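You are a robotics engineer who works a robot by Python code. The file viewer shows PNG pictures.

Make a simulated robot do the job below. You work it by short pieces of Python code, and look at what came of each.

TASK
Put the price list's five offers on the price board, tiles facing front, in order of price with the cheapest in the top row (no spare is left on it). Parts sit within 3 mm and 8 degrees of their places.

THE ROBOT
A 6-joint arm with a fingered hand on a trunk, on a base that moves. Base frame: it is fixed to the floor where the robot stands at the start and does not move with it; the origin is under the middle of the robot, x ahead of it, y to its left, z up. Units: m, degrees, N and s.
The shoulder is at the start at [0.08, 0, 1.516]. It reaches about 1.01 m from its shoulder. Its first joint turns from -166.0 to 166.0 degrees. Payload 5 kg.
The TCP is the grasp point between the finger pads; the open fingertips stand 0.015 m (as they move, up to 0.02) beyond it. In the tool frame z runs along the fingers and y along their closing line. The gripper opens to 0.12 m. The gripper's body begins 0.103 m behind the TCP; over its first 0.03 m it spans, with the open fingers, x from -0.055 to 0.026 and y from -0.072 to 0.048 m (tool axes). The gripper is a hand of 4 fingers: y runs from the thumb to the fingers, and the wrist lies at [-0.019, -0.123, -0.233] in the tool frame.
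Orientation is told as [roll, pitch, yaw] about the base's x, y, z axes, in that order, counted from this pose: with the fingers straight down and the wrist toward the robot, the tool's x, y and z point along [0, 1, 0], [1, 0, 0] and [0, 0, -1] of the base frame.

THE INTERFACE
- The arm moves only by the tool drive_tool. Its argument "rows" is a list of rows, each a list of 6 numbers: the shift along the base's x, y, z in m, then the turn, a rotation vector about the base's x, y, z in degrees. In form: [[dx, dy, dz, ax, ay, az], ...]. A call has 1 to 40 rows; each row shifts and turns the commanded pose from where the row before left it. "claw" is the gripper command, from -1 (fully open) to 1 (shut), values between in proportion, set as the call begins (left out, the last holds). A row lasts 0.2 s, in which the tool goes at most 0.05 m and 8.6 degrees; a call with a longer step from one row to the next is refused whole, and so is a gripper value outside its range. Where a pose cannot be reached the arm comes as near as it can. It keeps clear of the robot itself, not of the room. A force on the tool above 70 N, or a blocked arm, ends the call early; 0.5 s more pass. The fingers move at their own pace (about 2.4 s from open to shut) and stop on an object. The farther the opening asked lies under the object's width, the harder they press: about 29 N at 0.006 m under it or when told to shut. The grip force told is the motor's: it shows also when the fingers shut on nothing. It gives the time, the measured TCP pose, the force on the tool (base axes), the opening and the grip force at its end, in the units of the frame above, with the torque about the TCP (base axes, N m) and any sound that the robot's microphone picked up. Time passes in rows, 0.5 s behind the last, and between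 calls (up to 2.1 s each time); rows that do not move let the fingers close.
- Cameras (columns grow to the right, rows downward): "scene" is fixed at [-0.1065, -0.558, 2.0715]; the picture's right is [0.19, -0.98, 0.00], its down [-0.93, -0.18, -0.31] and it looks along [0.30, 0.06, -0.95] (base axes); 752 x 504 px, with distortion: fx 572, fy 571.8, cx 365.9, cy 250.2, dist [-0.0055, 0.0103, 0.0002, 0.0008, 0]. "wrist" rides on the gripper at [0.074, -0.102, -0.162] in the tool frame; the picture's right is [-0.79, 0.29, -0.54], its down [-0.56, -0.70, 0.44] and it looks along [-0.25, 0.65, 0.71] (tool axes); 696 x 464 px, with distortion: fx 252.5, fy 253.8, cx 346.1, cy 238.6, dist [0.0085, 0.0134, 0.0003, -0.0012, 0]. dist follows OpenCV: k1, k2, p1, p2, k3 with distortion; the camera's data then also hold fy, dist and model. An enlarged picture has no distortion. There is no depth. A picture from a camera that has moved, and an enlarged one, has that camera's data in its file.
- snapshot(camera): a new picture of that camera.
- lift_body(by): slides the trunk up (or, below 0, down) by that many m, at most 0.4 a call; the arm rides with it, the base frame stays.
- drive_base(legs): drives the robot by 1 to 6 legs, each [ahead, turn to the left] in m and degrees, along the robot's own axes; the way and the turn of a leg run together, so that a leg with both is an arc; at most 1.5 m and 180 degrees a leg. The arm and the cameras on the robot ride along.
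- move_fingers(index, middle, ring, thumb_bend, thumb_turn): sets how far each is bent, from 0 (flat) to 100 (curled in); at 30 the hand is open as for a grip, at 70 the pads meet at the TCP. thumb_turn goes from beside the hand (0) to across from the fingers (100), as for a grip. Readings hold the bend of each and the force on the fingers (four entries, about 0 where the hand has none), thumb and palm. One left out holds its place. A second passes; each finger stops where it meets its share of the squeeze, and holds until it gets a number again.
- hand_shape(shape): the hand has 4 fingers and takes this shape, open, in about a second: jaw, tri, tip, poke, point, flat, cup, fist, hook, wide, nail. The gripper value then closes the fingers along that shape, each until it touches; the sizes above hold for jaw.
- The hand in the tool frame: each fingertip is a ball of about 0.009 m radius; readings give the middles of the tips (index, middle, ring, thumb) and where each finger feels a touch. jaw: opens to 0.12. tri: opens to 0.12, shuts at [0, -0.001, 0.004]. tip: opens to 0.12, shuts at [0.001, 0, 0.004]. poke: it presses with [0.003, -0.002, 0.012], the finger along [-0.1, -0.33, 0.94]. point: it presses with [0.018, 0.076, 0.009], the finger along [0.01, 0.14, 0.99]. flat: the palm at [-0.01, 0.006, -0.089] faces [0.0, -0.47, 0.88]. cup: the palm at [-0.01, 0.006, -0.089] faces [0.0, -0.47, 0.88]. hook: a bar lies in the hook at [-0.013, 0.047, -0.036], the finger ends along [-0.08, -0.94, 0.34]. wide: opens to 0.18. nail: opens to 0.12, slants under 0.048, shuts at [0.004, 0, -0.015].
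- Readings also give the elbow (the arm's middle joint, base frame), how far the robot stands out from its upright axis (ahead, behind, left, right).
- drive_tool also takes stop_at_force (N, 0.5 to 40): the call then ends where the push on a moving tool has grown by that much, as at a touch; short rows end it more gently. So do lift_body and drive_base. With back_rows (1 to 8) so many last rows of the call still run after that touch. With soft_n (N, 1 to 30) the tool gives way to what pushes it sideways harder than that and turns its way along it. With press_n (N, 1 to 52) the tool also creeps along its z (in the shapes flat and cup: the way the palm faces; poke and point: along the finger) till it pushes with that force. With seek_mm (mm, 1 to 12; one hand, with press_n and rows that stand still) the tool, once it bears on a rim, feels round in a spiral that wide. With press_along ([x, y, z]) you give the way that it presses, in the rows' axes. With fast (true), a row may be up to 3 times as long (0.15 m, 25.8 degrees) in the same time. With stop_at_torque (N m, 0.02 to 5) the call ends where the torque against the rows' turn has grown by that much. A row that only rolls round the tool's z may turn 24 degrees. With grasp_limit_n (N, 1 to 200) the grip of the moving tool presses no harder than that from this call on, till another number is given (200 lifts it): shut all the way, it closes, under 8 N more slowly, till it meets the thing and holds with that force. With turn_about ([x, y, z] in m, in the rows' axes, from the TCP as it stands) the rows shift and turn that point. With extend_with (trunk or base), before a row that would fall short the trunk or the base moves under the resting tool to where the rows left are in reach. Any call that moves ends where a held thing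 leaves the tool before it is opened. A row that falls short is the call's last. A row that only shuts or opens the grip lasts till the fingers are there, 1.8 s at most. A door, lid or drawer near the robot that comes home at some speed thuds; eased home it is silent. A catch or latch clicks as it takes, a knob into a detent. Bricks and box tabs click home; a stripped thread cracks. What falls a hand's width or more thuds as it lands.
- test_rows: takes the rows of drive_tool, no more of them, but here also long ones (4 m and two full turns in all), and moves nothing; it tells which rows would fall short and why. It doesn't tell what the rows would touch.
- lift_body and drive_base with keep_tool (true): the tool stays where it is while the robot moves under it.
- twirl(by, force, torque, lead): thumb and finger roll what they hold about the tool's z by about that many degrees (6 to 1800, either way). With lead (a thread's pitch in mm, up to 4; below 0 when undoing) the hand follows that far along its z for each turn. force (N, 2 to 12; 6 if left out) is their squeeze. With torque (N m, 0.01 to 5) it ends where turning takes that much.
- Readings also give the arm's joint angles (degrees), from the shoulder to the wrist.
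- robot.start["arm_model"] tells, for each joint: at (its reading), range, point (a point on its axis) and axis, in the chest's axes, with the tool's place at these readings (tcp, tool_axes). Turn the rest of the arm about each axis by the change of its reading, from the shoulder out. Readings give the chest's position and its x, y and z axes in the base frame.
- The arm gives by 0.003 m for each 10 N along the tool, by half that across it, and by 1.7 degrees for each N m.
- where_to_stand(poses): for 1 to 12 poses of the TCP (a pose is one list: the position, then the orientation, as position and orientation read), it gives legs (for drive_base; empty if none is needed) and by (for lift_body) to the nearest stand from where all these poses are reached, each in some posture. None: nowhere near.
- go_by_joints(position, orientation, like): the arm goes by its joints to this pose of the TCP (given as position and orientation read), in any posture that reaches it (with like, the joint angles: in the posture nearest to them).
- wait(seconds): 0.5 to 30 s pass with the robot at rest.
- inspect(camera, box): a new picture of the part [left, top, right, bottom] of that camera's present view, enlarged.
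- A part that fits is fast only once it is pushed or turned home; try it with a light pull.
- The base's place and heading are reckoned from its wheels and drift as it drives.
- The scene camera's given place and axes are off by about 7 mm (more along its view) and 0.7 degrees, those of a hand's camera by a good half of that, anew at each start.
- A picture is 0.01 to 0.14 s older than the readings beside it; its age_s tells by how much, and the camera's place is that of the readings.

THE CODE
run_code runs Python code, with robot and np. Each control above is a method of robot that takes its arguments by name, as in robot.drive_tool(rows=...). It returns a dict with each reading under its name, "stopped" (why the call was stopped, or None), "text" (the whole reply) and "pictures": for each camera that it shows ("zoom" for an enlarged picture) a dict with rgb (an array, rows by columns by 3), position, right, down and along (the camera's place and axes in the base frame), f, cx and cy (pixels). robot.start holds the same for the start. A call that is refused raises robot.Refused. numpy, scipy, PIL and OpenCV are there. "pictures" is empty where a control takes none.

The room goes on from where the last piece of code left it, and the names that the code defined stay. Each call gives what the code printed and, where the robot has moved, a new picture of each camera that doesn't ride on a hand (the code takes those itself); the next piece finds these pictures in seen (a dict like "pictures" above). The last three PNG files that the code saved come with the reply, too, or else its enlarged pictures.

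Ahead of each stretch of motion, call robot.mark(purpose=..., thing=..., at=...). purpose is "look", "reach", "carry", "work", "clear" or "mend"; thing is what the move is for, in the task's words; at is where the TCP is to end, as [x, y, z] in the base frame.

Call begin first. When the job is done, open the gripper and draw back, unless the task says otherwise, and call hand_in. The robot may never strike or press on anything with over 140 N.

Request:
begin()

```text
The code runs in /workdir/runs/start0.
clock: 0.0
position: [-0.0891, -0.4971, 0.9782]
orientation: [0.0, 0.0, 0.0]
force: [0.6, -0.8, -1.4]
moment: [0.02, 0.0, -0.01]
grip_width: 0.1198
finger_force: 0.0
shape: jaw
bend: [30.0, 30.0, 30.0, 30.0, 97.0]
finger forces: [0.0, 0.1, 0.0, 0.0, 0.0, 0.0]
fingertips: [[0.0071, 0.0682, 0.0041], [-0.0143, 0.0693, 0.0051], [-0.0358, 0.0692, -0.0001], [0.0001, -0.0699, 0.0024]]
joint angles: [119.6, 32.6, 0.0, 66.8, 35.3, -115.0, -108.7]
elbow: [-0.0465, -0.2182, 1.1955]
trunk travel left (down, up): [-0.795, 0.045]
robot x, y, heading: [-0.0002, -0.003, -0.2]
stands out: [0.296, 0.296, 0.338, 0.569]
chest position: [-0.0, 0.0002, 1.516]
chest axes: [[1.0, 0.0, 0.0], [0.0, 1.0, 0.0002], [0.0, -0.0002, 1.0]]
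at 0 s; pictures: scene
```

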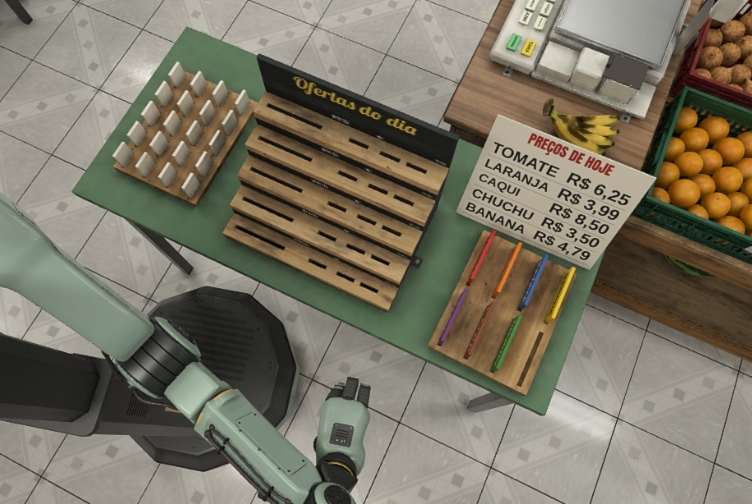

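```python
from PIL import Image
import json
print({k:(v if k not in('pictures',) else None) for k,v in robot.start.items()})
def save(p,name):
    Image.fromarray(p['rgb']).save(name)
a=robot.inspect(camera='scene',box=[90,50,270,210]); save(a['pictures']['zoom'],'z1.png')
b=robot.inspect(camera='scene',box=[210,40,470,320]); save(b['pictures']['zoom'],'z2.png')
c=robot.inspect(camera='scene',box=[420,210,600,410]); save(c['pictures']['zoom'],'z3.png')
print(a['text']); print({k:v for k,v in a['pictures']['zoom'].items() if k!='rgb'}, a['pictures']['zoom']['rgb'].shape)
```

```text
{'stopped': None, 'text': 'clock: 0.0\nposition: [-0.0891, -0.4971, 0.9782]\norientation: [0.0, 0.0, 0.0]\nforce: [0.6, -0.8, -1.4]\nmoment: [0.02, 0.0, -0.01]\ngrip_width: 0.1198\nfinger_force: 0.0\nshape: jaw\nbend: [30.0, 30.0, 30.0, 30.0, 97.0]\nfinger forces: [0.0, 0.1, 0.0, 0.0, 0.0, 0.0]\nfingertips: [[0.0071, 0.0682, 0.0041], [-0.0143, 0.0693, 0.0051], [-0.0358, 0.0692, -0.0001], [0.0001, -0.0699, 0.0024]]\njoint angles: [119.6, 32.6, 0.0, 66.8, 35.3, -115.0, -108.7]\nelbow: [-0.0465, -0.2182, 1.1955]\ntrunk travel left (down, up): [-0.795, 0.045]\nrobot x, y, heading: [-0.0002, -0.003, -0.2]\nstands out: [0.296, 0.296, 0.338, 0.569]\nchest position: [-0.0, 0.0002, 1.516]\nchest axes: [[1.0, 0.0, 0.0], [0.0, 1.0, 0.0002], [0.0, -0.0002, 1.0]]', 'clock': 0.0, 'position': [-0.0891, -0.4971, 0.9782], 'orientation': [0.0, 0.0, 0.0], 'force': [0.6, -0.8, -1.4], 'moment': [0.02, 0.0, -0.01], 'grip_width': 0.1198, 'finger_force': 0.0, 'shape': 'jaw', 'bend': [30.0, 30.0, 30.0, 30.0, 97.0], 'finger forces': [0.0, 0.1, 0.0, 0.0, 0.0, 0.0], 'fingertips': [[0.0071, 0.0682, 0.0041], [-0.0143, 0.0693, 0.0051], [-0.0358, 0.0692, -0.0001], [0.0001, -0.0699, 0.0024]], 'joint angles': [119.6, 32.6, 0.0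, 66.8, 35.3, -115.0, -108.7], 'elbow': [-0.0465, -0.2182, 1.1955], 'trunk travel left (down, up)': [-0.795, 0.045], 'robot x, y, heading': [-0.0002, -0.003, -0.2], 'stands out': [0.296, 0.296, 0.338, 0.569], 'chest position': [-0.0, 0.0002, 1.516], 'chest axes': [[1.0, 0.0, 0.0], [0.0, 1.0, 0.0002], [0.0, -0.0002, 1.0]], 'pictures': None, 'arm_model': {'at': [119.55, 32.6, 0.0, 66.81, 35.3, -115.04, -108.69], 'range': [[-164.0, 164.0], [-66.0, 124.0], [0.0, 0.0], [2.0, 147.0], [-164.0, 164.0], [-115.0, 115.0], [-172.0, 172.0]], 'point': [[0.08, 0.0003, 0.1051], [0.08, 0.0003, 0.0001], [0.0476, -0.057, -0.1028], [-0.0442, -0.2189, -0.322], [-0.1003, -0.3178, -0.3424], [-0.2128, -0.5161, -0.3047], [-0.1706, -0.5161, -0.3606]], 'axis': [[0.0, -0.0002, -1.0], [-0.8699, 0.4933, -0.0001], [0.0, 0.0, 0.0], [-0.8699, 0.4933, -0.0001], [-0.4866, -0.8582, 0.1635], [-0.7565, 0.3204, -0.5701], [0.6018, -0.0001, -0.7986]], 'slides': [False, False, False, False, False, False, False], 'tcp': [-0.0898, -0.4967, -0.5377], 'tool_axes': [[0.0, 1.0, -0.0002], [1.0, 0.0, 0.0], [0.0, -0.0002, -1.0]]}}
3.14 times; it has an f, cx and cy of its own
{'position': array([-0.1065, -0.558 ,  2.0715]), 'right': array([ 0.1866, -0.9824,  0.    ]), 'down': array([-0.9348, -0.1775, -0.3077]), 'along': array([ 0.3023,  0.0574, -0.9515]), 'f': 1795.5, 'cx': 960.4, 'cy': 629.5, 'age_s': 0.041} (503, 752, 3)
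at 0 s; pictures: z1.png, z2.png, z3.png
```

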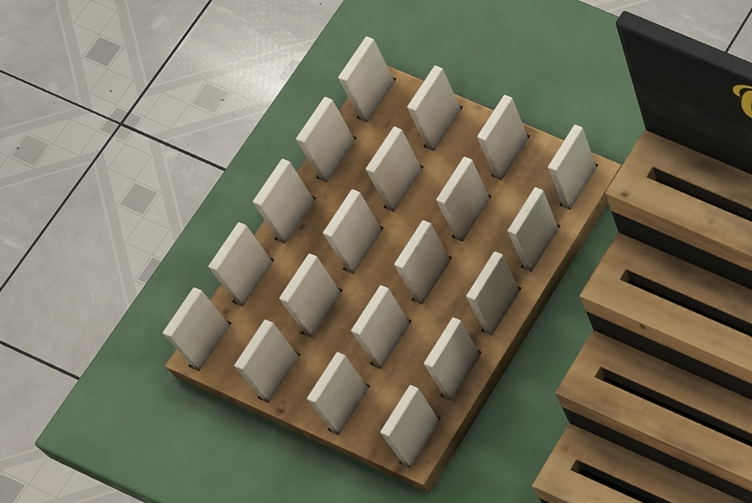

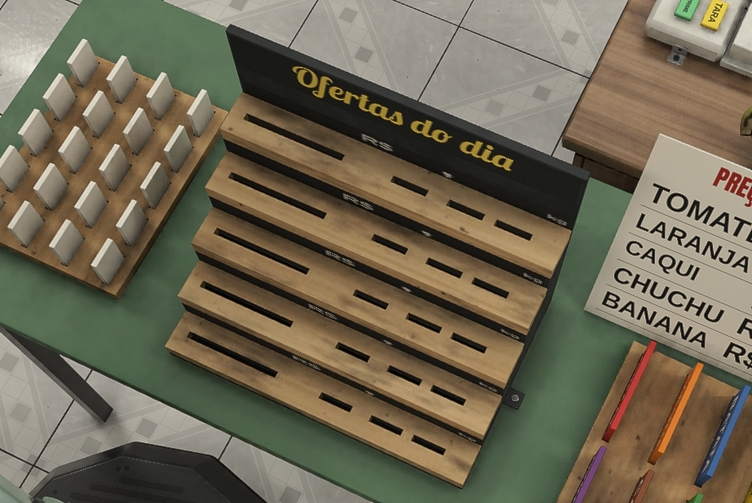

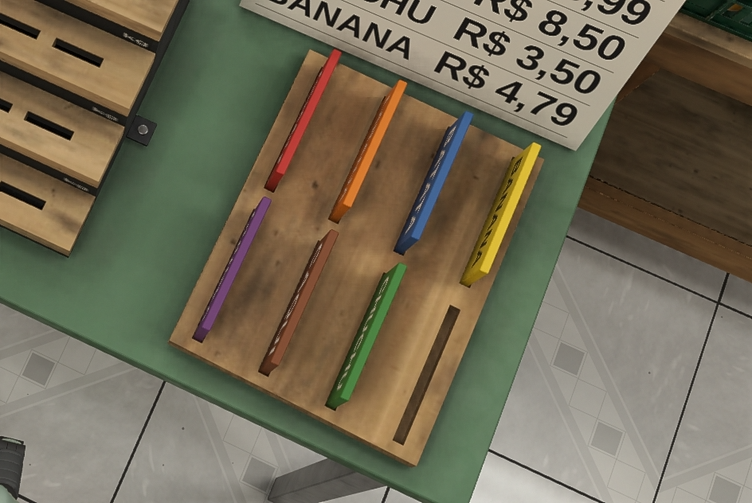

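```python
a=robot.inspect(camera='scene',box=[450,105,665,275]); save(a['pictures']['zoom'],'z1.png')
b=robot.inspect(camera='scene',box=[455,222,585,330]); save(b['pictures']['zoom'],'z2.png')
c=robot.inspect(camera='scene',box=[425,280,555,400]); save(c['pictures']['zoom'],'z3.png')
```

```text
at 0 s; pictures: z1.png, z2.png, z3.png
```

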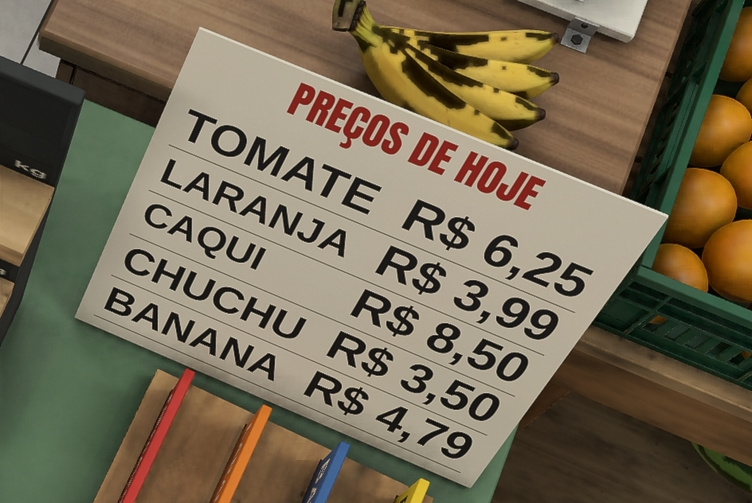

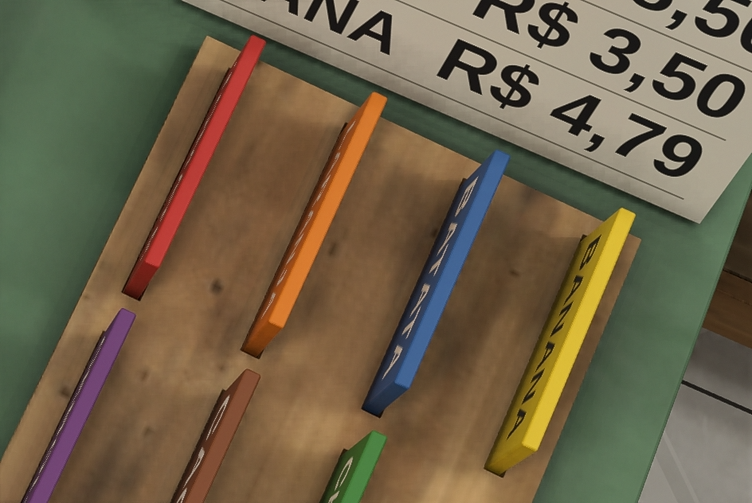

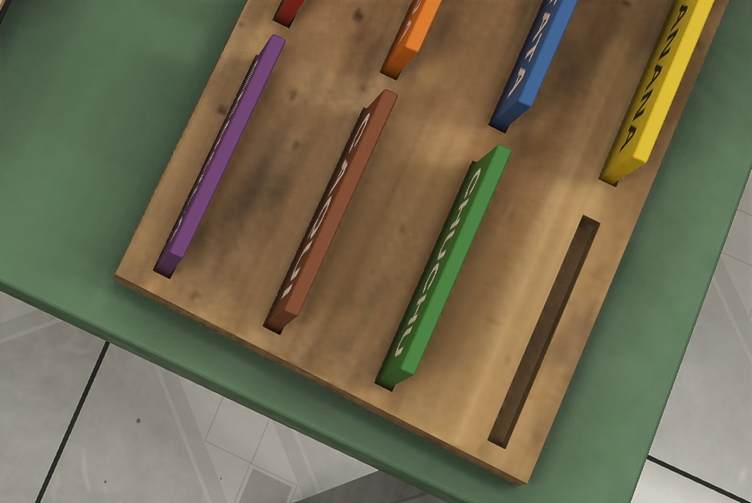

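```python
w=robot.snapshot(camera='wrist'); save(w['pictures']['wrist'],'w.png')
print({k:v for k,v in w['pictures']['wrist'].items() if k!='rgb'})
s=robot.snapshot(camera='scene')
print({k:v for k,v in s['pictures']['scene'].items() if k!='rgb'})
import os; print(os.listdir('.'))
```

```text
{'position': array([-0.1924, -0.4248,  1.1386]), 'right': array([ 0.2877, -0.79  ,  0.5415]), 'down': array([-0.7004, -0.5591, -0.4436]), 'along': array([ 0.6533, -0.2516, -0.7141]), 'f': 252.5, 'cx': 346.1, 'cy': 238.6, 'fy': 253.8, 'dist': array([ 0.0085,  0.0134,  0.0003, -0.0012,  0.    ]), 'model': 'radial', 'age_s': 0.017}
{'position': array([-0.1065, -0.558 ,  2.0715]), 'right': array([ 0.1866, -0.9824,  0.    ]), 'down': array([-0.9348, -0.1775, -0.3077]), 'along': array([ 0.3023,  0.0574, -0.9515]), 'f': 572.0, 'cx': 365.9, 'cy': 250.2, 'fy': 571.8, 'dist': array([-0.0055,  0.0103,  0.0002,  0.0008,  0.    ]), 'model': 'radial', 'age_s': 0.041}
['now.json', '.link', '.new', '.mark', 'w.png', '.shown', 'z3.png', 'z1.png', 'printed.txt', 'pics', 'z2.png']
at 0 s; pictures: w.png
```

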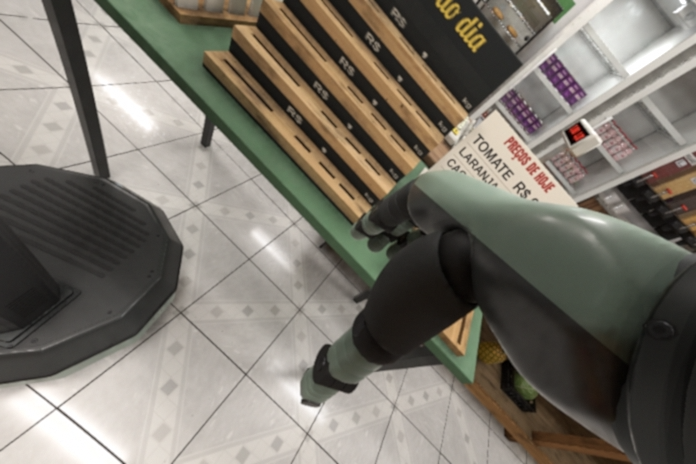

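```python
import cv2, pickle
def cam_of(p): return {k:v for k,v in p.items() if k!='rgb'}
def ray(p,uv):
    uv=np.array(uv,float).reshape(-1,2)
    fx=p['f']; fy=p.get('fy',fx)
    K=np.array([[fx,0,p['cx']],[0,fy,p['cy']],[0,0,1.]])
    d=np.array(p['dist'],float) if 'dist' in p and p['dist'] is not None else np.zeros(5)
    n=cv2.undistortPoints(uv.reshape(-1,1,2),K,d).reshape(-1,2)
    R=np.array([p['right'],p['down'],p['along']]).T
    v=np.c_[n,np.ones(len(n))]@R.T
    return v/np.linalg.norm(v,axis=1,keepdims=True)
def onz(p,uv,z):
    v=ray(p,uv); o=np.array(p['position']); t=(z-o[2])/v[:,2]
    return o+v*t[:,None]
def proj(p,X):
    X=np.array(X,float).reshape(-1,3)
    R=np.array([p['right'],p['down'],p['along']])
    c=(X-np.array(p['position']))@R.T
    x=c[:,0]/c[:,2]; y=c[:,1]/c[:,2]
    if 'dist' in p and p['dist'] is not None:
        k1,k2,p1,p2,k3=p['dist']; r2=x*x+y*y; s=1+k1*r2+k2*r2*r2+k3*r2**3
        x,y=x*s+2*p1*x*y+p2*(r2+2*x*x), y*s+p1*(r2+2*y*y)+2*p2*x*y
    return np.c_[p['f']*x+p['cx'], p.get('fy',p['f'])*y+p['cy']]
def tri(obs):
    A=np.zeros((3,3)); b=np.zeros(3)
    for p,uv in obs:
        v=ray(p,uv)[0]; M=np.eye(3)-np.outer(v,v); A+=M; b+=M@np.array(p['position'])
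    X=np.linalg.solve(A,b)
    res=[np.linalg.norm(np.cross(X-np.array(p['position']),ray(p,uv)[0])) for p,uv in obs]
    return X,res
W0=robot.inspect(camera='wrist',box=[160,0,480,240])['pictures']['zoom']; save(W0,'z1.png')
S_board=robot.inspect(camera='scene',box=[210,40,470,320])['pictures']['zoom']
print(cam_of(W0),W0['rgb'].shape,cam_of(S_board))
```

```text
{'position': array([-0.1924, -0.4248,  1.1386]), 'right': array([ 0.2877, -0.79  ,  0.5415]), 'down': array([-0.7004, -0.5591, -0.4436]), 'along': array([ 0.6533, -0.2516, -0.7141]), 'f': 494.2, 'cx': 397.2, 'cy': 456.9, 'age_s': 0.017} (460, 696, 3) {'position': array([-0.1065, -0.558 ,  2.0715]), 'right': array([ 0.1866, -0.9824,  0.    ]), 'down': array([-0.9348, -0.1775, -0.3077]), 'along': array([ 0.3023,  0.0574, -0.9515]), 'f': 1027.0, 'cx': 422.7, 'cy': 377.9, 'age_s': 0.041}
at 0 s; pictures: z1.png
```

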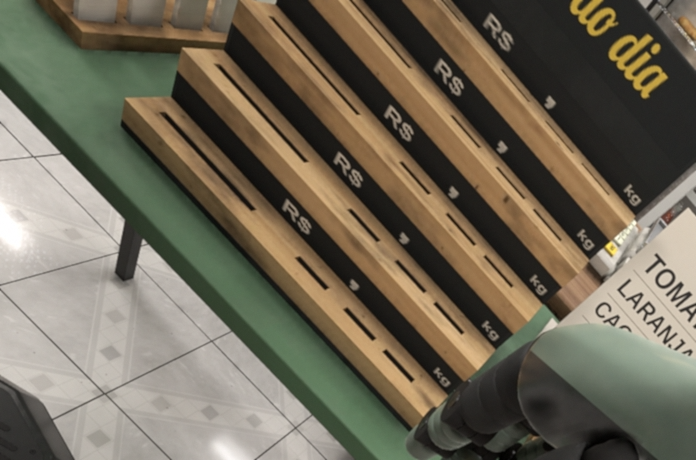

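```python
S=[(336,402),(386,425),(428,444),(232,354),(352,352),(404,375),(447,395),(247,303),(371,299),(424,323),(468,343),(390,244),(444,267),(490,288),(409,186),(466,210),(513,230)]
Wp=[(312,273),(359,324),(398,365),(208,161),(363,225),(411,277),(449,318),(262,113),(414,177),(460,229),(497,271),(466,131),(511,182),(547,225),(516,87),(559,138),(594,180)]
np.set_printoptions(precision=4,suppress=True,linewidth=160)
P=[]
for s,w in zip(S,Wp):
    X,r=tri([(S_board,s),(W0,w)]); P.append(X); print(X,np.round(r,4))
P=np.array(P)
d=P[2]-P[3]; print(np.degrees(np.arctan2(d[1],d[0])), np.linalg.norm(d))
```

```text
[ 0.2397 -0.3792  0.8174] [0.0007 0.0007]
[ 0.2224 -0.4467  0.8159] [0.0016 0.0016]
[ 0.2085 -0.5031  0.8154] [0.0021 0.0021]
[ 0.2778 -0.2353  0.8182] [0.0011 0.0011]
[ 0.2941 -0.392   0.8638] [0.0003 0.0003]
[ 0.2769 -0.4612  0.8632] [0.0005 0.0005]
[ 0.2615 -0.5174  0.8636] [0.0012 0.0012]
[ 0.3334 -0.249   0.8645] [0.0007 0.0007]
[ 0.3497 -0.4063  0.9111] [0.001 0.001]
[ 0.3315 -0.475   0.9103] [0.0015 0.0015]
[ 0.3167 -0.5315  0.9095] [0.0018 0.0018]
[ 0.4036 -0.4214  0.96  ] [0.0002 0.0002]
[ 0.3866 -0.4894  0.9596] [0.0006 0.0006]
[ 0.3711 -0.5465  0.9582] [0.0012 0.0012]
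[ 0.4582 -0.4357  1.0073] [0.0011 0.0011]
[ 0.4409 -0.5043  1.0062] [0.0005 0.0005]
[ 0.4267 -0.5609  1.0051] [0.0011 0.0011]
-104.51509622909371 0.276622360733137
at 0 s; pictures: none, as the robot has not moved
```

```python
TH=np.radians(-14.5)
V=np.array([np.cos(TH),np.sin(TH),0]); U=np.array([np.sin(TH),-np.cos(TH),0]); Z=np.array([0,0,1.])
def uv2w(u,v,z): return u*U+v*V+z*Z
def w2uv(X): X=np.array(X); return np.stack([X@U,X@V,X[...,2]],-1)
print(w2uv(P))
def ortho(p,z,u0,u1,v0,v1,res=0.0005,grid=0.02):
    us=np.arange(u0,u1,res); vs=np.arange(v1,v0,-res)
    uu,vv=np.meshgrid(us,vs)
    X=uu[...,None]*U+vv[...,None]*V+z*Z
    q=proj(p,X.reshape(-1,3)).reshape(len(vs),len(us),2).astype(np.float32)
    im=cv2.remap(p['rgb'],q[...,0],q[...,1],cv2.INTER_CUBIC)
    im=np.ascontiguousarray(im)
    if grid:
        for u in np.arange(np.ceil(u0/grid)*grid,u1,grid):
            x=int(round((u-u0)/res)); cv2.line(im,(x,0),(x,8),(255,0,0),1); cv2.putText(im,'%d'%round(u*1000),(x-10,20),0,0.33,(255,255,0),1)
        for v in np.arange(np.ceil(v0/grid)*grid,v1,grid):
            y=int(round((v1-v)/res)); cv2.line(im,(0,y),(8,y),(255,0,0),1); cv2.putText(im,'%d'%round(v*1000),(10,y+4),0,0.33,(255,255,0),1)
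    return im
S_dig=robot.inspect(camera='scene',box=[90,50,270,210])['pictures']['zoom']
S_nam=robot.inspect(camera='scene',box=[420,210,600,410])['pictures']['zoom']
Image.fromarray(ortho(S_dig,0.815,-0.22,0.14,0.26,0.66)).save('o1.png')
Image.fromarray(ortho(S_nam,0.815,0.50,0.86,0.26,0.62)).save('o2.png')
Image.fromarray(ortho(S_board,0.816,0.05,0.55,0.26,0.46)).save('o3.png')
```

```text
[[0.3071 0.327  0.8174]
 [0.3768 0.3272 0.8159]
 [0.4348 0.3278 0.8154]
 [0.1582 0.3279 0.8182]
 [0.3059 0.3829 0.8638]
 [0.3772 0.3835 0.8632]
 [0.4355 0.3827 0.8636]
 [0.1576 0.3852 0.8645]
 [0.3058 0.4403 0.9111]
 [0.3769 0.4399 0.9103]
 [0.4353 0.4396 0.9095]
 [0.3069 0.4963 0.96  ]
 [0.377  0.4968 0.9596]
 [0.4362 0.4961 0.9582]
 [0.3071 0.5527 1.0073]
 [0.3778 0.5531 1.0062]
 [0.4362 0.5536 1.0051]]
at 0 s; pictures: o1.png, o2.png, o3.png
```

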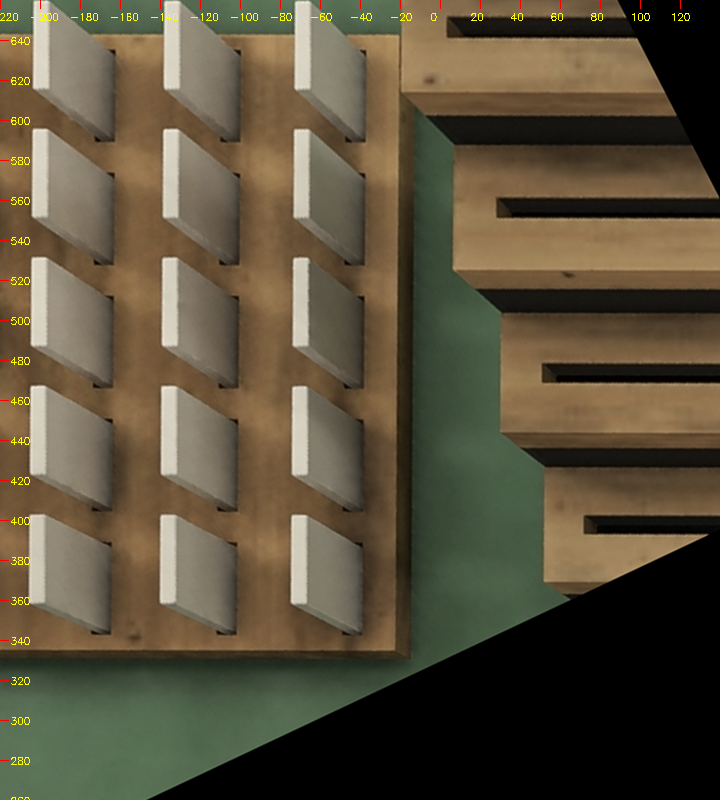

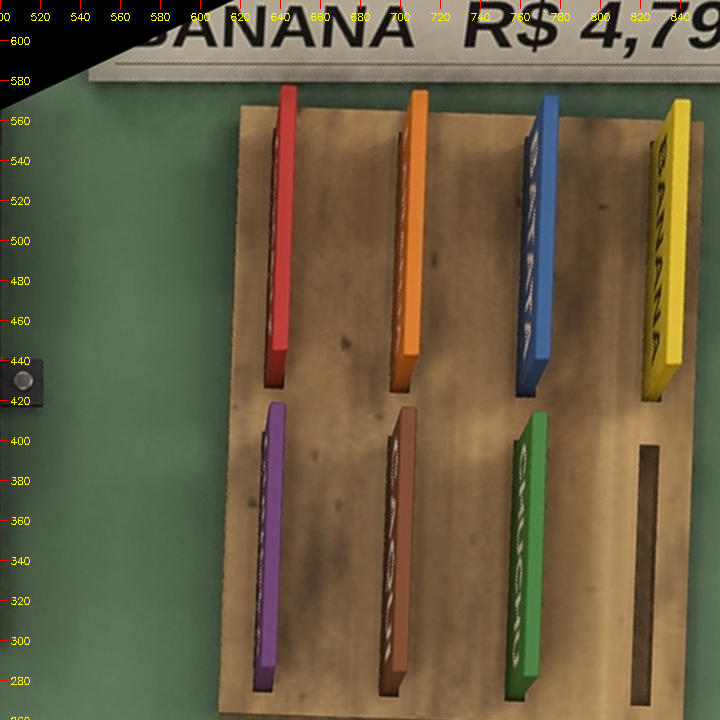

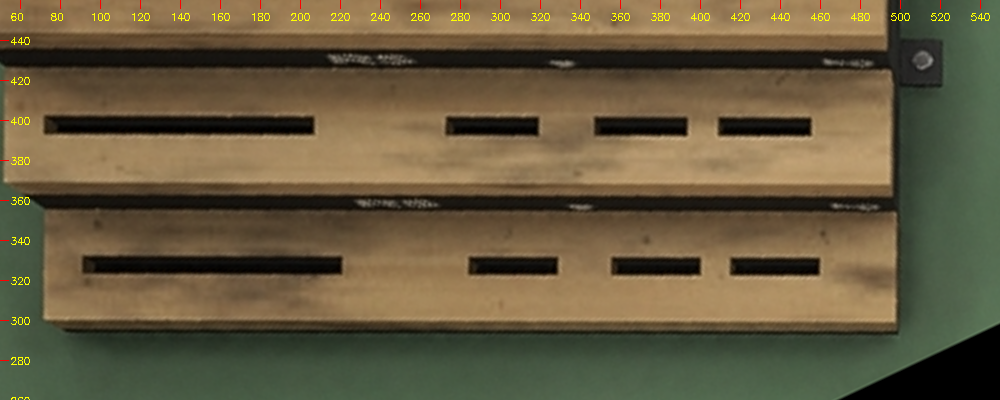

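```python
def onv(p,uv,v):
    r=ray(p,uv); o=np.array(p['position']); t=(v-o@V)/(r@V)
    return o+r*t[:,None]
print('header',w2uv(onv(S_board,[(227,33),(588,180),(243,93),(570,229)],0.5815)))
S0=robot.snapshot(camera='scene')['pictures']['scene']
print('table',w2uv(onz(S0,[(73,190),(544,411),(186,28)],0.79)))
print('list bottom',w2uv(onz(S0,[(457,212),(590,268)],0.79)))
print('legs',w2uv(onz(S0,[(189,271),(472,408)],0.0)))
from scipy.spatial.transform import Rotation as Rot
from scipy.optimize import least_squares
am=robot.start['arm_model']
Q0=np.array(am['at']); AX=np.array(am['axis']); PT=np.array(am['point']); RNG=np.array(am['range'])
T0=np.eye(4); T0[:3,:3]=np.array(am['tool_axes']).T; T0[:3,3]=am['tcp']
def fk(q,full=False):
    T=np.eye(4); pts=[]
    for i in range(7):
        pts.append(T[:3,:3]@PT[i]+T[:3,3])
        if i==2: continue
        R=Rot.from_rotvec(AX[i]/np.linalg.norm(AX[i])*np.radians(q[i]-Q0[i])).as_matrix()
        M=np.eye(4); M[:3,:3]=R; M[:3,3]=PT[i]-R@PT[i]; T=T@M
    return (T@T0,np.array(pts)) if full else T@T0
R00=np.array([[0,1,0],[1,0,0],[0,0,-1.]]).T
def ori2R(o): return Rot.from_euler('xyz',o,degrees=True).as_matrix()@R00
def R2ori(R): return Rot.from_matrix(R@R00.T).as_euler('xyz',degrees=True)
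idx=[0,1,3,4,5,6]
def ik(pos,R,q0,chest=(0,0,1.516),head=0.):
    Rc=Rot.from_euler('z',head,degrees=True).as_matrix()
    p=Rc.T@(np.array(pos)-np.array(chest)); Rt=Rc.T@R
    def f(x):
        q=np.zeros(7); q[idx]=x; T=fk(q)
        return np.r_[(T[:3,3]-p)*5,Rot.from_matrix(T[:3,:3]@Rt.T).as_rotvec()]
    x0=np.clip(np.array(q0)[idx],RNG[idx,0]+.01,RNG[idx,1]-.01)
    s=least_squares(f,x0,bounds=(RNG[idx,0],RNG[idx,1]),x_scale=50,max_nfev=60)
    q=np.zeros(7); q[idx]=s.x
    return q,np.linalg.norm(s.fun)
print(fk(Q0))
a=robot.inspect(camera='scene',box=[290,365,410,500]); save(a['pictures']['zoom'],'z1.png')
a=robot.inspect(camera='scene',box=[0,180,420,504]); save(a['pictures']['zoom'],'z2.png')
```

```text
header [[0.0737 0.5815 1.1206]
 [0.499  0.5815 1.1234]
 [0.0716 0.5815 1.0047]
 [0.496  0.5815 1.0071]]
table [[-0.3229  0.246   0.79  ]
 [ 0.8932  0.2454  0.79  ]
 [-0.3179  0.7743  0.79  ]]
list bottom [[0.5471 0.5924 0.79  ]
 [0.881  0.5948 0.79  ]]
legs [[-0.2863  0.2838  0.    ]
 [ 0.8636  0.2763  0.    ]]
[[ 0.      1.      0.     -0.0898]
 [ 1.      0.     -0.0002 -0.4967]
 [-0.0002  0.     -1.     -0.5377]
 [ 0.      0.      0.      1.    ]]
at 0 s; pictures: z1.png, z2.png
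```

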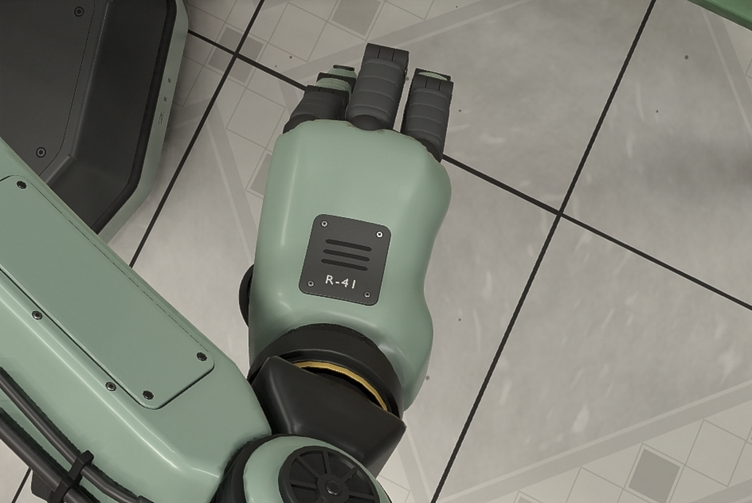

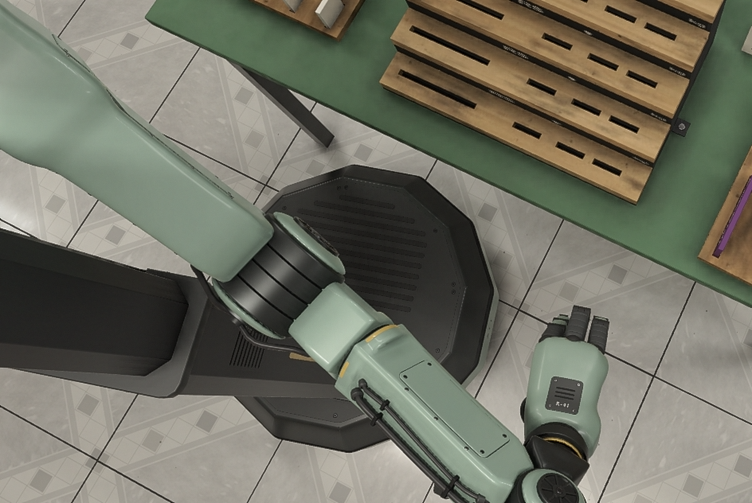

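```python
def toolR(yaw,tilt=0.,side=0.):
    # yaw about z; tilt>0: fingers point forward (toward tool +y); side: about the closing line
    Rz=Rot.from_euler('z',yaw,degrees=True).as_matrix()
    return Rz@Rot.from_euler('x',side,degrees=True).as_matrix()@Rot.from_euler('y',-tilt,degrees=True).as_matrix()@R00
WR=T0[:3,:3].T@(PT[5]-T0[:3,3]); HA=T0[:3,:3].T@AX[6]
L1=np.linalg.norm(PT[3]-PT[1]); L2=np.linalg.norm(PT[5]-PT[3])
print(WR,HA,L1,L2)
# check arm geometry at q=0
T,pts=fk(np.zeros(7),True); print(pts,T)
def quick(pos,R,sh):
    w=np.array(pos)+R@WR; d=w-sh; D=np.linalg.norm(d)
    if D>L1+L2: return D,180,None
    h=np.array([d[0],d[1],0]); r=np.linalg.norm(h); h/=r
    a=np.arctan2(d[2],r)-np.arccos(np.clip((L1*L1+D*D-L2*L2)/(2*L1*D),-1,1))
    e=sh+L1*(np.cos(a)*h+np.sin(a)*Z)
    f=(w-e)/L2
    return D,np.degrees(np.arccos(f@(R@HA))),e
def poses(group):
    out=[]
    if 'd' in group:
        for u in(-0.232,-0.043):
            for v in(0.366,0.612):
                for z in(0.857,0.94): out.append((uv2w(u,v,z),toolR(-104.5)))
    if 'n' in group:
        for u,v in((0.64,0.49),(0.826,0.486),(0.70,0.338),(0.76,0.335)):
            for z in(0.857,0.94): out.append((uv2w(u,v,z),toolR(-106.5)))
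    us=([0.158] if 'n' in group else [])+([0.307,0.436] if 'd' in group else [])
    for u in us:
        for k in range(5):
            for dz in(0,0.06): out.append((uv2w(u,0.327+0.0565*k,0.858+0.0475*k+dz),toolR(-14.5,30 if k==4 else 0)))
    return out
for g in('dn','d','n'):
    ps=poses(g); res=[]
    for u in np.arange(-0.2,0.6,0.04):
        for v in np.arange(-0.08,0.17,0.04):
            for z in np.arange(1.2,1.57,0.04):
                sh=uv2w(u,v,z); r=[quick(p,R,sh) for p,R in ps]
                Dm=max(x[0] for x in r); Am=max(x[1] for x in r); Dn=min(x[0] for x in r); An=min(x[1] for x in r)
                res.append((min((L1+L2-Dm)*500,115-Am,(Dn-0.24)*500),u,v,z,Dm,Dn,Am,An))
    res.sort(reverse=True); print(g); print(np.array(res[:6]))
```

```text
[-0.0194 -0.123  -0.233 ] [0.0001 0.6018 0.7986] 0.40892871016841065 0.3421302237452868
[[ 0.08    0.0003  0.1051]
 [ 0.08    0.0003  0.0001]
 [ 0.08    0.0003 -0.1221]
 [ 0.1186  0.0002 -0.407 ]
 [ 0.0799  0.0002 -0.5158]
 [ 0.0798  0.0001 -0.7469]
 [ 0.0798  0.0001 -0.817 ]] [[-0.      0.7985 -0.602   0.0377]
 [ 1.     -0.0001 -0.0002  0.0195]
 [-0.0002 -0.602  -0.7985 -1.007 ]
 [ 0.      0.      0.      1.    ]]
dn
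[[-27.0073   0.12     0.16     1.44     0.7472   0.2561 142.0073  38.9232]
 [-29.5684   0.12     0.12     1.4      0.7473   0.2523 144.5684  43.2332]
 [-32.906    0.12     0.16     1.4      0.7293   0.2273 147.906   49.3244]
 [-33.8284   0.16     0.16     1.4      0.7406   0.2206 148.8284  52.0081]
 [-34.7013   0.12     0.12     1.36     0.7316   0.2216 149.7013  52.9733]
 [-35.4107   0.12     0.08     1.32     0.7381   0.2173 150.4107  54.891 ]]
d
[[ -3.5301  -0.08     0.08     1.56     0.7478   0.4777 118.5301  62.2523]
 [ -3.8733  -0.12     0.12     1.56     0.7471   0.4508 118.8733  59.8809]
 [ -4.8813  -0.12     0.04     1.52     0.7385   0.4653 119.8813  61.3897]
 [ -5.9344  -0.08     0.12     1.56     0.721    0.4566 120.9344  66.5242]
 [ -6.115   -0.12     0.16     1.56     0.7437   0.4321 121.115   63.7393]
 [ -7.192   -0.04     0.12     1.56     0.7372   0.4658 122.192   64.9883]]
n
[[32.7133  0.32    0.16    1.56    0.681   0.37   82.2867 46.9861]
 [31.4696  0.4     0.08    1.56    0.682   0.452  83.5304 50.1326]
 [31.4084  0.36    0.12    1.56    0.6791  0.4106 83.5916 49.1154]
 [29.983   0.36    0.16    1.56    0.6594  0.3872 85.017  49.8145]
 [29.6571  0.4     0.12    1.56    0.6599  0.4299 85.3429 54.0259]
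 [28.4932  0.44    0.04    1.56    0.6895  0.4942 86.5068 50.1998]]
at 0 s; pictures: none, as the robot has not moved
```

```python
DU=[-0.232,-0.169,-0.106,-0.043]; DV=[0.366+0.0615*i for i in range(5)]
def table(sh,side=0,z=0.865,tilt=0):
    R=toolR(-104.5,tilt,side)
    D=np.array([[quick(uv2w(u,v,z),R,sh)[0] for u in DU] for v in DV[::-1]])
    A=np.array([[quick(uv2w(u,v,z),R,sh)[1] for u in DU] for v in DV[::-1]])
    pl=[quick(uv2w(0.436,0.327+0.0565*k,0.858+0.0475*k),toolR(-14.5,30 if k==4 else 0,side),sh)[:2] for k in (0,3,4)]
    print('sh',w2uv(sh),'side',side,'Dmax',D.max().round(3),'place',np.round(pl,3).tolist()); print(A.round(0))
for s in (0,10,-10):
    table(np.array([0.08,0,1.516]),s)
for sh in ([-0.08,0.1,1.53],[-0.1,0.08,1.53],[-0.12,0.08,1.52],[-0.07,0.06,1.52]):
    table(uv2w(*sh),0)
table(uv2w(-0.08,0.1,1.53),0,tilt=30)
table(uv2w(-0.08,0.1,1.53),0,z=0.94)
```

```text
sh [-0.02    0.0775  1.516 ] side 0 Dmax 0.743 place [[0.65, 74.921], [0.627, 80.046], [0.63, 66.709]]
[[ 88.  92.  93.  91.]
 [ 99. 100.  99.  96.]
 [106. 105. 103. 100.]
 [111. 110. 107. 103.]
 [115. 114. 110. 105.]]
sh [-0.02    0.0775  1.516 ] side 10 Dmax 0.72 place [[0.684, 79.784], [0.661, 83.86], [0.651, 70.124]]
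[[ 89.  90.  89.  86.]
 [ 97.  96.  94.  90.]
 [102. 101.  98.  94.]
 [107. 105. 102.  96.]
 [112. 109. 105.  99.]]
sh [-0.02    0.0775  1.516 ] side -10 Dmax 0.772 place [[0.621, 68.078], [0.597, 74.799], [0.611, 62.754]]
[[180.  89.  94.  94.]
 [ 99. 102. 102. 101.]
 [108. 109. 108. 105.]
 [114. 114. 112. 109.]
 [118. 118. 115. 111.]]
sh [-0.08  0.1   1.53] side 0 Dmax 0.711 place [[0.7, 71.066], [0.67, 76.822], [0.676, 67.925]]
[[ 93.  93.  91.  88.]
 [100.  99.  96.  92.]
 [105. 103.  99.  94.]
 [109. 106. 102.  96.]
 [113. 110. 104.  97.]]
sh [-0.1   0.08  1.53] side 0 Dmax 0.717 place [[0.719, 67.298], [0.695, 73.069], [0.698, 65.542]]
[[ 90.  90.  89.  86.]
 [ 98.  96.  93.  90.]
 [103. 101.  97.  92.]
 [107. 104. 100.  94.]
 [111. 107. 102.  94.]]
sh [-0.12  0.08  1.52] side 0 Dmax 0.704 place [[0.728, 66.425], [0.707, 72.317], [0.71, 65.729]]
[[ 92.  92.  89.  86.]
 [ 99.  97.  94.  90.]
 [104. 101.  97.  92.]
 [108. 104.  99.  93.]
 [112. 107. 101.  93.]]
sh [-0.07  0.06  1.52] side 0 Dmax 0.737 place [[0.693, 70.133], [0.676, 74.911], [0.678, 64.619]]
[[ 87.  90.  89.  87.]
 [ 97.  97.  95.  92.]
 [104. 102.  99.  95.]
 [108. 106. 102.  97.]
 [112. 110. 105.  99.]]
sh [-0.08  0.1   1.53] side 0 Dmax 0.812 place [[0.7, 71.066], [0.67, 76.822], [0.676, 67.925]]
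[[180. 180. 180.  92.]
 [180. 100. 102.  99.]
 [108. 110. 108. 104.]
 [117. 117. 114. 108.]
 [123. 122. 119. 113.]]
sh [-0.08  0.1   1.53] side 0 Dmax 0.668 place [[0.7, 71.066], [0.67, 76.822], [0.676, 67.925]]
[[105. 104. 102.  99.]
 [111. 109. 106. 102.]
 [116. 113. 109. 105.]
 [120. 117. 112. 106.]
 [124. 121. 115. 107.]]
at 0 s; pictures: none, as the robot has not moved
```

```python
a=robot.inspect(camera='wrist',box=[330,160,480,270])['pictures']['zoom']; save(a,'z1.png'); Wf=a
b=robot.inspect(camera='wrist',box=[270,310,420,420])['pictures']['zoom']; save(b,'z2.png')
st=robot.start
Rt=ori2R(st['orientation']); pt=np.array(st['position'])
tips=np.array(st['fingertips'])@Rt.T+pt
print(proj(a,tips),proj(b,tips))
print('cam in tool',Rt.T@(a['position']-pt),Rt.T@a['right'],Rt.T@a['down'],Rt.T@a['along'])
print(repr(a['position']),a['position'].tolist())
```

```text
[[151.5086 282.1473]
 [220.1934 332.268 ]
 [301.9318 373.0689]
 [-45.4181 934.21  ]] [[ 403.3448 -347.4397]
 [ 472.7543 -296.7902]
 [ 555.3552 -255.5587]
 [ 204.34    311.5036]]
cam in tool [ 0.0723 -0.1033 -0.1604] [-0.79    0.2877 -0.5415] [-0.5591 -0.7004  0.4436] [-0.2516  0.6533  0.7141]
array([-0.1924, -0.4248,  1.1386]) [-0.1924, -0.4248, 1.1386]
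at 0 s; pictures: z1.png, z2.png
```

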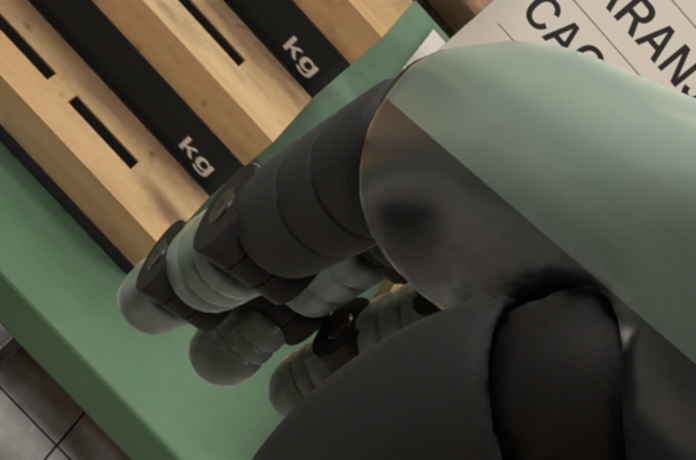

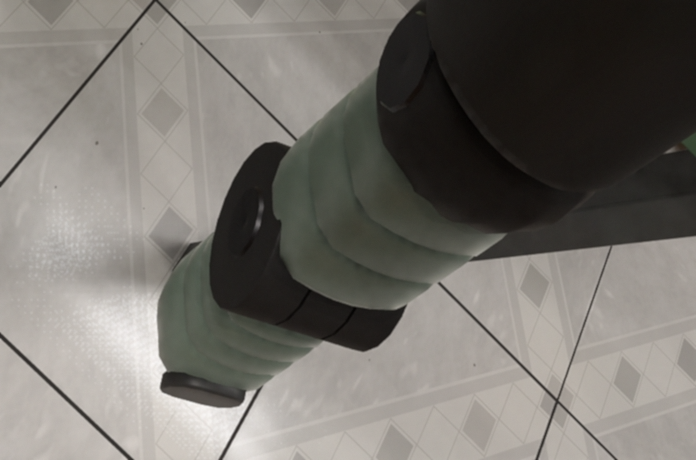

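```python
from scipy.interpolate import PchipInterpolator, CubicSpline
LAST=robot.start
CMD={'p':np.array(st['position'],float),'R':ori2R(st['orientation'])}
LOG=[]
def pose_of(r): return np.array(r['position']),ori2R(r['orientation'])
def make_path(p0,R0,wps,step=0.04,astep=7.0,blend=0.03,nmin=2,ease=True):
    # polyline with rounded corners, sampled with soft start and end
    Ps=[np.array(p0)]+[np.array(w[0],float) for w in wps]; Rs=[R0]+[w[1] for w in wps]
    fine=[]; 
    rv=[Rot.from_matrix(R@R0.T).as_rotvec() for R in Rs]
    X=np.array([np.r_[p,np.degrees(r)*step/astep] for p,r in zip(Ps,rv)])
    pts=[X[0]]
    for i in range(1,len(X)-1):
        a=X[i-1]-X[i]; b=X[i+1]-X[i]; la=np.linalg.norm(a[:3])+1e-9; lb=np.linalg.norm(b[:3])+1e-9
        bl=wps[i-1][2] if len(wps[i-1])>2 else blend
        A=X[i]+a*min(bl/la,0.5); B=X[i]+b*min(bl/lb,0.5)
        for t in np.linspace(0,1,15): pts.append((1-t)**2*A+2*t*(1-t)*X[i]+t*t*B)
    pts.append(X[-1]); pts=np.array(pts)
    dl=np.maximum(np.linalg.norm(np.diff(pts[:,:3],axis=0),axis=1),np.linalg.norm(np.diff(pts[:,3:],axis=0),axis=1))+1e-9
    s=np.r_[0,np.cumsum(dl)]; L=s[-1]
    n=nmin
    while True:
        w=np.ones(n)
        if ease:
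            for k,f in enumerate((0.35,0.7)):
                if k<n: w[k]=min(w[k],f); w[-1-k]=min(w[-1-k],f)
        if L/w.sum()<=step: break
        n+=1
    ss=np.cumsum(w)/w.sum()*L
    Y=np.array([np.interp(ss,s,pts[:,j]) for j in range(6)]).T
    return [(y[:3],Rot.from_rotvec(np.radians(y[3:]*astep/step)).as_matrix()@R0) for y in Y]
def rows_of(p0,R0,path):
    rows=[]
    for p,R in path:
        rows.append([float(x) for x in np.r_[p-p0,np.degrees(Rot.from_matrix(R@R0.T).as_rotvec())]]); p0,R0=p,R
    return rows
def check(path,q=None,verbose=False):
    q=np.array(LAST['joint angles']) if q is None else q; out=[]
    ch=LAST['chest position']; ax=LAST['chest axes'][0]; hd=np.degrees(np.arctan2(ax[1],ax[0]))
    for p,R in path:
        q,e=ik(p,R,q,ch,hd); out.append(np.r_[q,e*1000])
        if verbose: print(w2uv(p),q.round(0),round(e*1000,1))
    return np.array(out)
def brief(r):
    p,R=pose_of(r)
    print('t',r['clock'],'uvz',w2uv(p),'ori',r['orientation'],'F',r['force'],'grip',r['grip_width'],r['finger_force'],'ff',r['finger forces'],'stop',r['stopped'],'q',r['joint angles'],'chest z',r['chest position'][2])
def go(wps,claw=None,step=0.04,astep=7.0,blend=0.03,hold=0,ease=True,nmin=2,**kw):
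    global LAST
    path=make_path(CMD['p'],CMD['R'],wps,step,astep,blend,nmin,ease)
    rows=rows_of(CMD['p'],CMD['R'],path)+[[0.]*6]*hold
    if claw is not None: kw['claw']=claw
    r=robot.drive_tool(rows=rows,**kw); LAST=r; LOG.append({k:v for k,v in r.items() if k!='pictures'})
    if r['stopped']: CMD['p'],CMD['R']=pose_of(r); print('STOPPED',r['stopped'])
    else: CMD['p'],CMD['R']=path[-1]
    brief(r); return r
wA=(uv2w(0.40,0.30,1.02),toolR(-14.5)); wB=(uv2w(0.14,0.38,1.03),toolR(-48)); wC=(uv2w(-0.11,0.46,0.99),toolR(-85))
path=make_path(CMD['p'],CMD['R'],[wA,wB,wC]); check(path,verbose=True)
print(robot.test_rows(rows=rows_of(CMD['p'],CMD['R'],path))['text'])
```

```text
[0.4986 0.0507 0.9802] [ 118.   31.    0.   70.   36. -115. -106.] 4.1
[0.4888 0.0757 0.9842] [ 116.   28.    0.   75.   37. -115. -102.] 6.0
[0.4746 0.1113 0.9899] [ 113.   25.    0.   82.   39. -115.  -95.] 0.0
[0.4605 0.147  0.9956] [ 110.   22.    0.   88.   40. -114.  -89.] 0.0
[0.4464 0.1827 1.0013] [ 106.   19.    0.   93.   40. -112.  -83.] 0.0
[0.4323 0.2183 1.007 ] [ 102.   17.    0.   97.   40. -110.  -77.] 0.0
[0.4182 0.254  1.0127] [  98.   15.    0.  101.   39. -108.  -71.] 0.0
[0.4018 0.2885 1.0181] [  93.   13.    0.  104.   38. -105.  -65.] 0.0
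[0.3699 0.3093 1.0212] [  89.    9.    0.  111.   36. -103.  -58.] 0.0
[0.3329 0.3206 1.0226] [  86.    3.    0.  118.   33. -100.  -51.] 0.0
[0.2959 0.332  1.024 ] [ 81.  -2.   0. 124.  29. -97. -43.] 0.0
[0.2588 0.3434 1.0254] [ 76.  -7.   0. 130.  24. -93. -35.] 0.0
[0.2218 0.3548 1.0269] [ 68. -12.   0. 134.  18. -90. -25.] 0.0
[0.1847 0.3662 1.0283] [ 58. -15.   0. 138.  10. -86. -14.] 0.0
[0.1477 0.3777 1.0289] [ 47. -18.   0. 140.  -0. -85.   0.] 0.0
[0.1109 0.3893 1.0253] [ 34. -19.   0. 140. -11. -85.  16.] 0.0
[0.0744 0.401  1.0195] [ 21. -18.   0. 138. -21. -89.  31.] 0.0
[0.0379 0.4127 1.0137] [  9. -16.   0. 135. -29. -95.  45.] 0.0
[0.0014 0.4244 1.0078] [   0.  -12.    0.  131.  -35. -101.   56.] 0.0
[-0.0351  0.436   1.002 ] [  -7.   -8.    0.  126.  -38. -107.   66.] 0.0
[-0.0717  0.4477  0.9961] [ -13.   -3.    0.  120.  -41. -113.   74.] 0.0
[-0.0972  0.4559  0.992 ] [ -16.    0.    0.  116.  -41. -115.   80.] 14.2
[-0.11  0.46  0.99] [ -17.    1.    0.  114.  -41. -115.   83.] 38.4
would fall short: row 16, 17, 18, 19, 20, 21, 22, 23 (row 16: the arm would meet the robot's body; short by 0.032 m and 4.0 degrees; no clear posture reaches the last pose from here; it does with the base -0.1 m ahead and 0.0 to the left; it does with the tool turned by [11.0, -10.0, 0.0] degrees about the base axes; with extend_with the robot looks for a place from which the rows are in reach)
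fingertips at the last pose, as now bent (base frame): [[0.486, -0.076, 0.986], [0.465, -0.079, 0.985], [0.443, -0.081, 0.99], [0.466, 0.06, 0.988]]
at 0 s; pictures: scene
```

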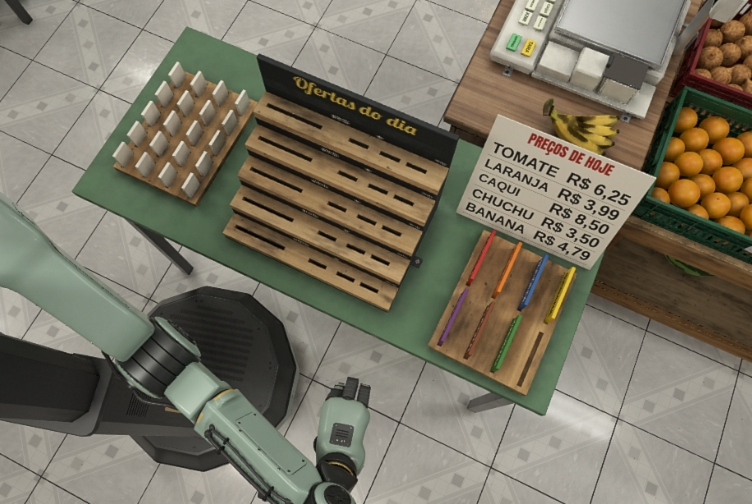

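```python
import re
def test_path(path):
    r=robot.test_rows(rows=rows_of(CMD['p'],CMD['R'],path)); return r
def qpose(q):
    T=fk(q); return (T[:3,3]+np.array([0,0,1.516]),T[:3,:3])
def qpath(qs,n):
    out=[]; q0=np.array(LAST['joint angles'],float)
    for q1,k in zip(qs,n):
        q1=np.array(q1,float)
        for t in np.linspace(0,1,k+1)[1:]: out.append(q0+(q1-q0)*t)
        q0=q1
    return out
for j2 in(-10,-20,-30,-40):
    qs=qpath([[90,j2,0,105-j2*0.5,20,-70,-40],[0,j2,0,105-j2*0.5,20,-70,-40]],[10,30])
    r=test_path([qpose(q) for q in qs]); t=r['text'].split('\n')[0]
    m=re.search(r'row (\d+)',t); print(j2, qs[int(m.group(1))-1].round(0) if m else 'ok', t[:60])
for j2 in(10,25,40):
    qs=qpath([[110,j2,0,70,20,-70,-40],[162,j2,0,70,20,-70,-40]],[10,26])
    r=test_path([qpose(q) for q in qs]); t=r['text'].split('\n')[0]
    m=re.search(r'row (\d+)',t); print(j2, qs[int(m.group(1))-1].round(0) if m else 'ok', t[:60])
print(r.keys())
```

```text
-10 ok every row is in reach
-20 [ 48. -20.   0. 115.  20. -70. -40.] would fall short: row 24, 25, 26, 27, 28, 29, 30, 31, 32, 33
-30 [ 57. -30.   0. 120.  20. -70. -40.] would fall short: row 21, 22, 23, 24, 25, 26, 27, 28, 29, 30
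-40 [ 51. -40.   0. 125.  20. -70. -40.] would fall short: row 23, 24, 25, 26, 27, 28, 29, 30, 31, 32
10 [124.  10.   0.  70.  20. -70. -40.] would fall short: row 17, 18, 19, 20, 21, 22, 23, 24, 25, 26
25 [122.  25.   0.  70.  20. -70. -40.] would fall short: row 16, 17, 18, 19, 20, 21, 22, 23, 24, 25
40 [126.  40.   0.  70.  20. -70. -40.] would fall short: row 18, 19, 20, 21, 22, 23, 24, 25, 26, 27
dict_keys(['stopped', 'text', 'would fall short', 'fingertips at the last pose, as now bent (base frame)', 'pictures'])
at 0 s; pictures: scene
```

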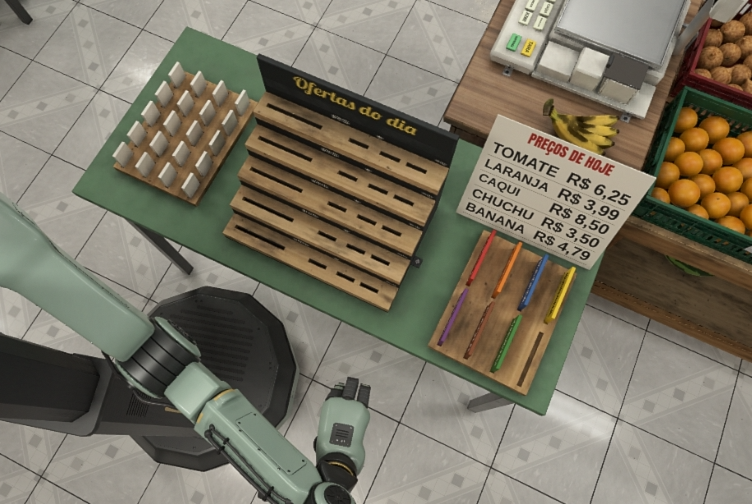

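```python
WC0=dict(w['pictures']['wrist'])
CAMp=Rt.T@(WC0['position']-pt); CAMR=Rt.T@np.array([WC0['right'],WC0['down'],WC0['along']]).T
def simcam(p,R):
    Rc=R@CAMR
    return dict(position=p+R@CAMp,right=Rc[:,0],down=Rc[:,1],along=Rc[:,2],f=252.5,fy=253.8,cx=346.1,cy=238.6,dist=WC0['dist'])
ims=[]
for (u,v,z,yaw,side) in[(-0.22,0.44,0.95,-90,10),(-0.22,0.38,0.95,-90,20),(-0.2,0.52,0.96,-100,5),(-0.23,0.42,0.95,-65,0)]:
    p,R=uv2w(u,v,z),toolR(yaw,0,side); q,e=ik(p,R,[-20,10,0,100,-40,-100,80]); print(q.round(0),e)
    c=simcam(p,R); im=WC0['rgb'].copy()
    for uu in DU:
        for vv in DV:
            X=[uv2w(uu-0.0035,vv+a,zz) for a,zz in((-.021,.815),(.021,.815),(.021,.867),(-.021,.867))]
            cv2.polylines(im,[proj(c,X).round().astype(np.int32)],True,(255,0,0),1)
    ims.append(im)
Image.fromarray(np.vstack([np.hstack(ims[:2]),np.hstack(ims[2:])])).save('o1.png')
```

```text
Traceback (most recent call last):
  File "code13", line 2, in <module>
    WC0=dict(w['pictures']['wrist'])
             ~^^^^^^^^^^^^
TypeError: tuple indices must be integers or slices, not str
at 0 s; pictures: none, as the robot has not moved
```

```python
WC0=robot.snapshot(camera='wrist')['pictures']['wrist']
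CAMp=Rt.T@(WC0['position']-pt); CAMR=Rt.T@np.array([WC0['right'],WC0['down'],WC0['along']]).T
def simcam(p,R):
    Rc=R@CAMR
    return dict(position=p+R@CAMp,right=Rc[:,0],down=Rc[:,1],along=Rc[:,2],f=252.5,fy=253.8,cx=346.1,cy=238.6,dist=WC0['dist'])
ims=[]
for (u,v,z,yaw,side) in[(-0.22,0.44,0.95,-90,10),(-0.22,0.38,0.95,-90,20),(-0.2,0.52,0.96,-100,5),(-0.23,0.42,0.95,-65,0)]:
    p,R=uv2w(u,v,z),toolR(yaw,0,side); q,e=ik(p,R,[-20,10,0,100,-40,-100,80]); print(q.round(0),e)
    c=simcam(p,R); im=WC0['rgb'].copy()
    for uu in DU:
        for vv in DV:
            X=[uv2w(uu-0.0035,vv+a,zz) for a,zz in((-.021,.815),(.021,.815),(.021,.867),(-.021,.867))]
            cv2.polylines(im,[proj(c,X).round().astype(np.int32)],True,(255,0,0),1)
    ims.append(im)
Image.fromarray(np.vstack([np.hstack(ims[:2]),np.hstack(ims[2:])])).save('o1.png')
```

```text
[ -33.    4.    0.  102.  -40. -115.  112.] 0.015314276752140726
[ -44.   -5.    0.  110.  -43. -115.  125.] 2.64161764208248e-07
[ -23.   16.    0.   89.  -38. -115.  110.] 0.05630839125876031
[ -35.    2.    0.  107.  -39. -111.   86.] 1.9763274769433345e-08
at 0 s; pictures: o1.png
```

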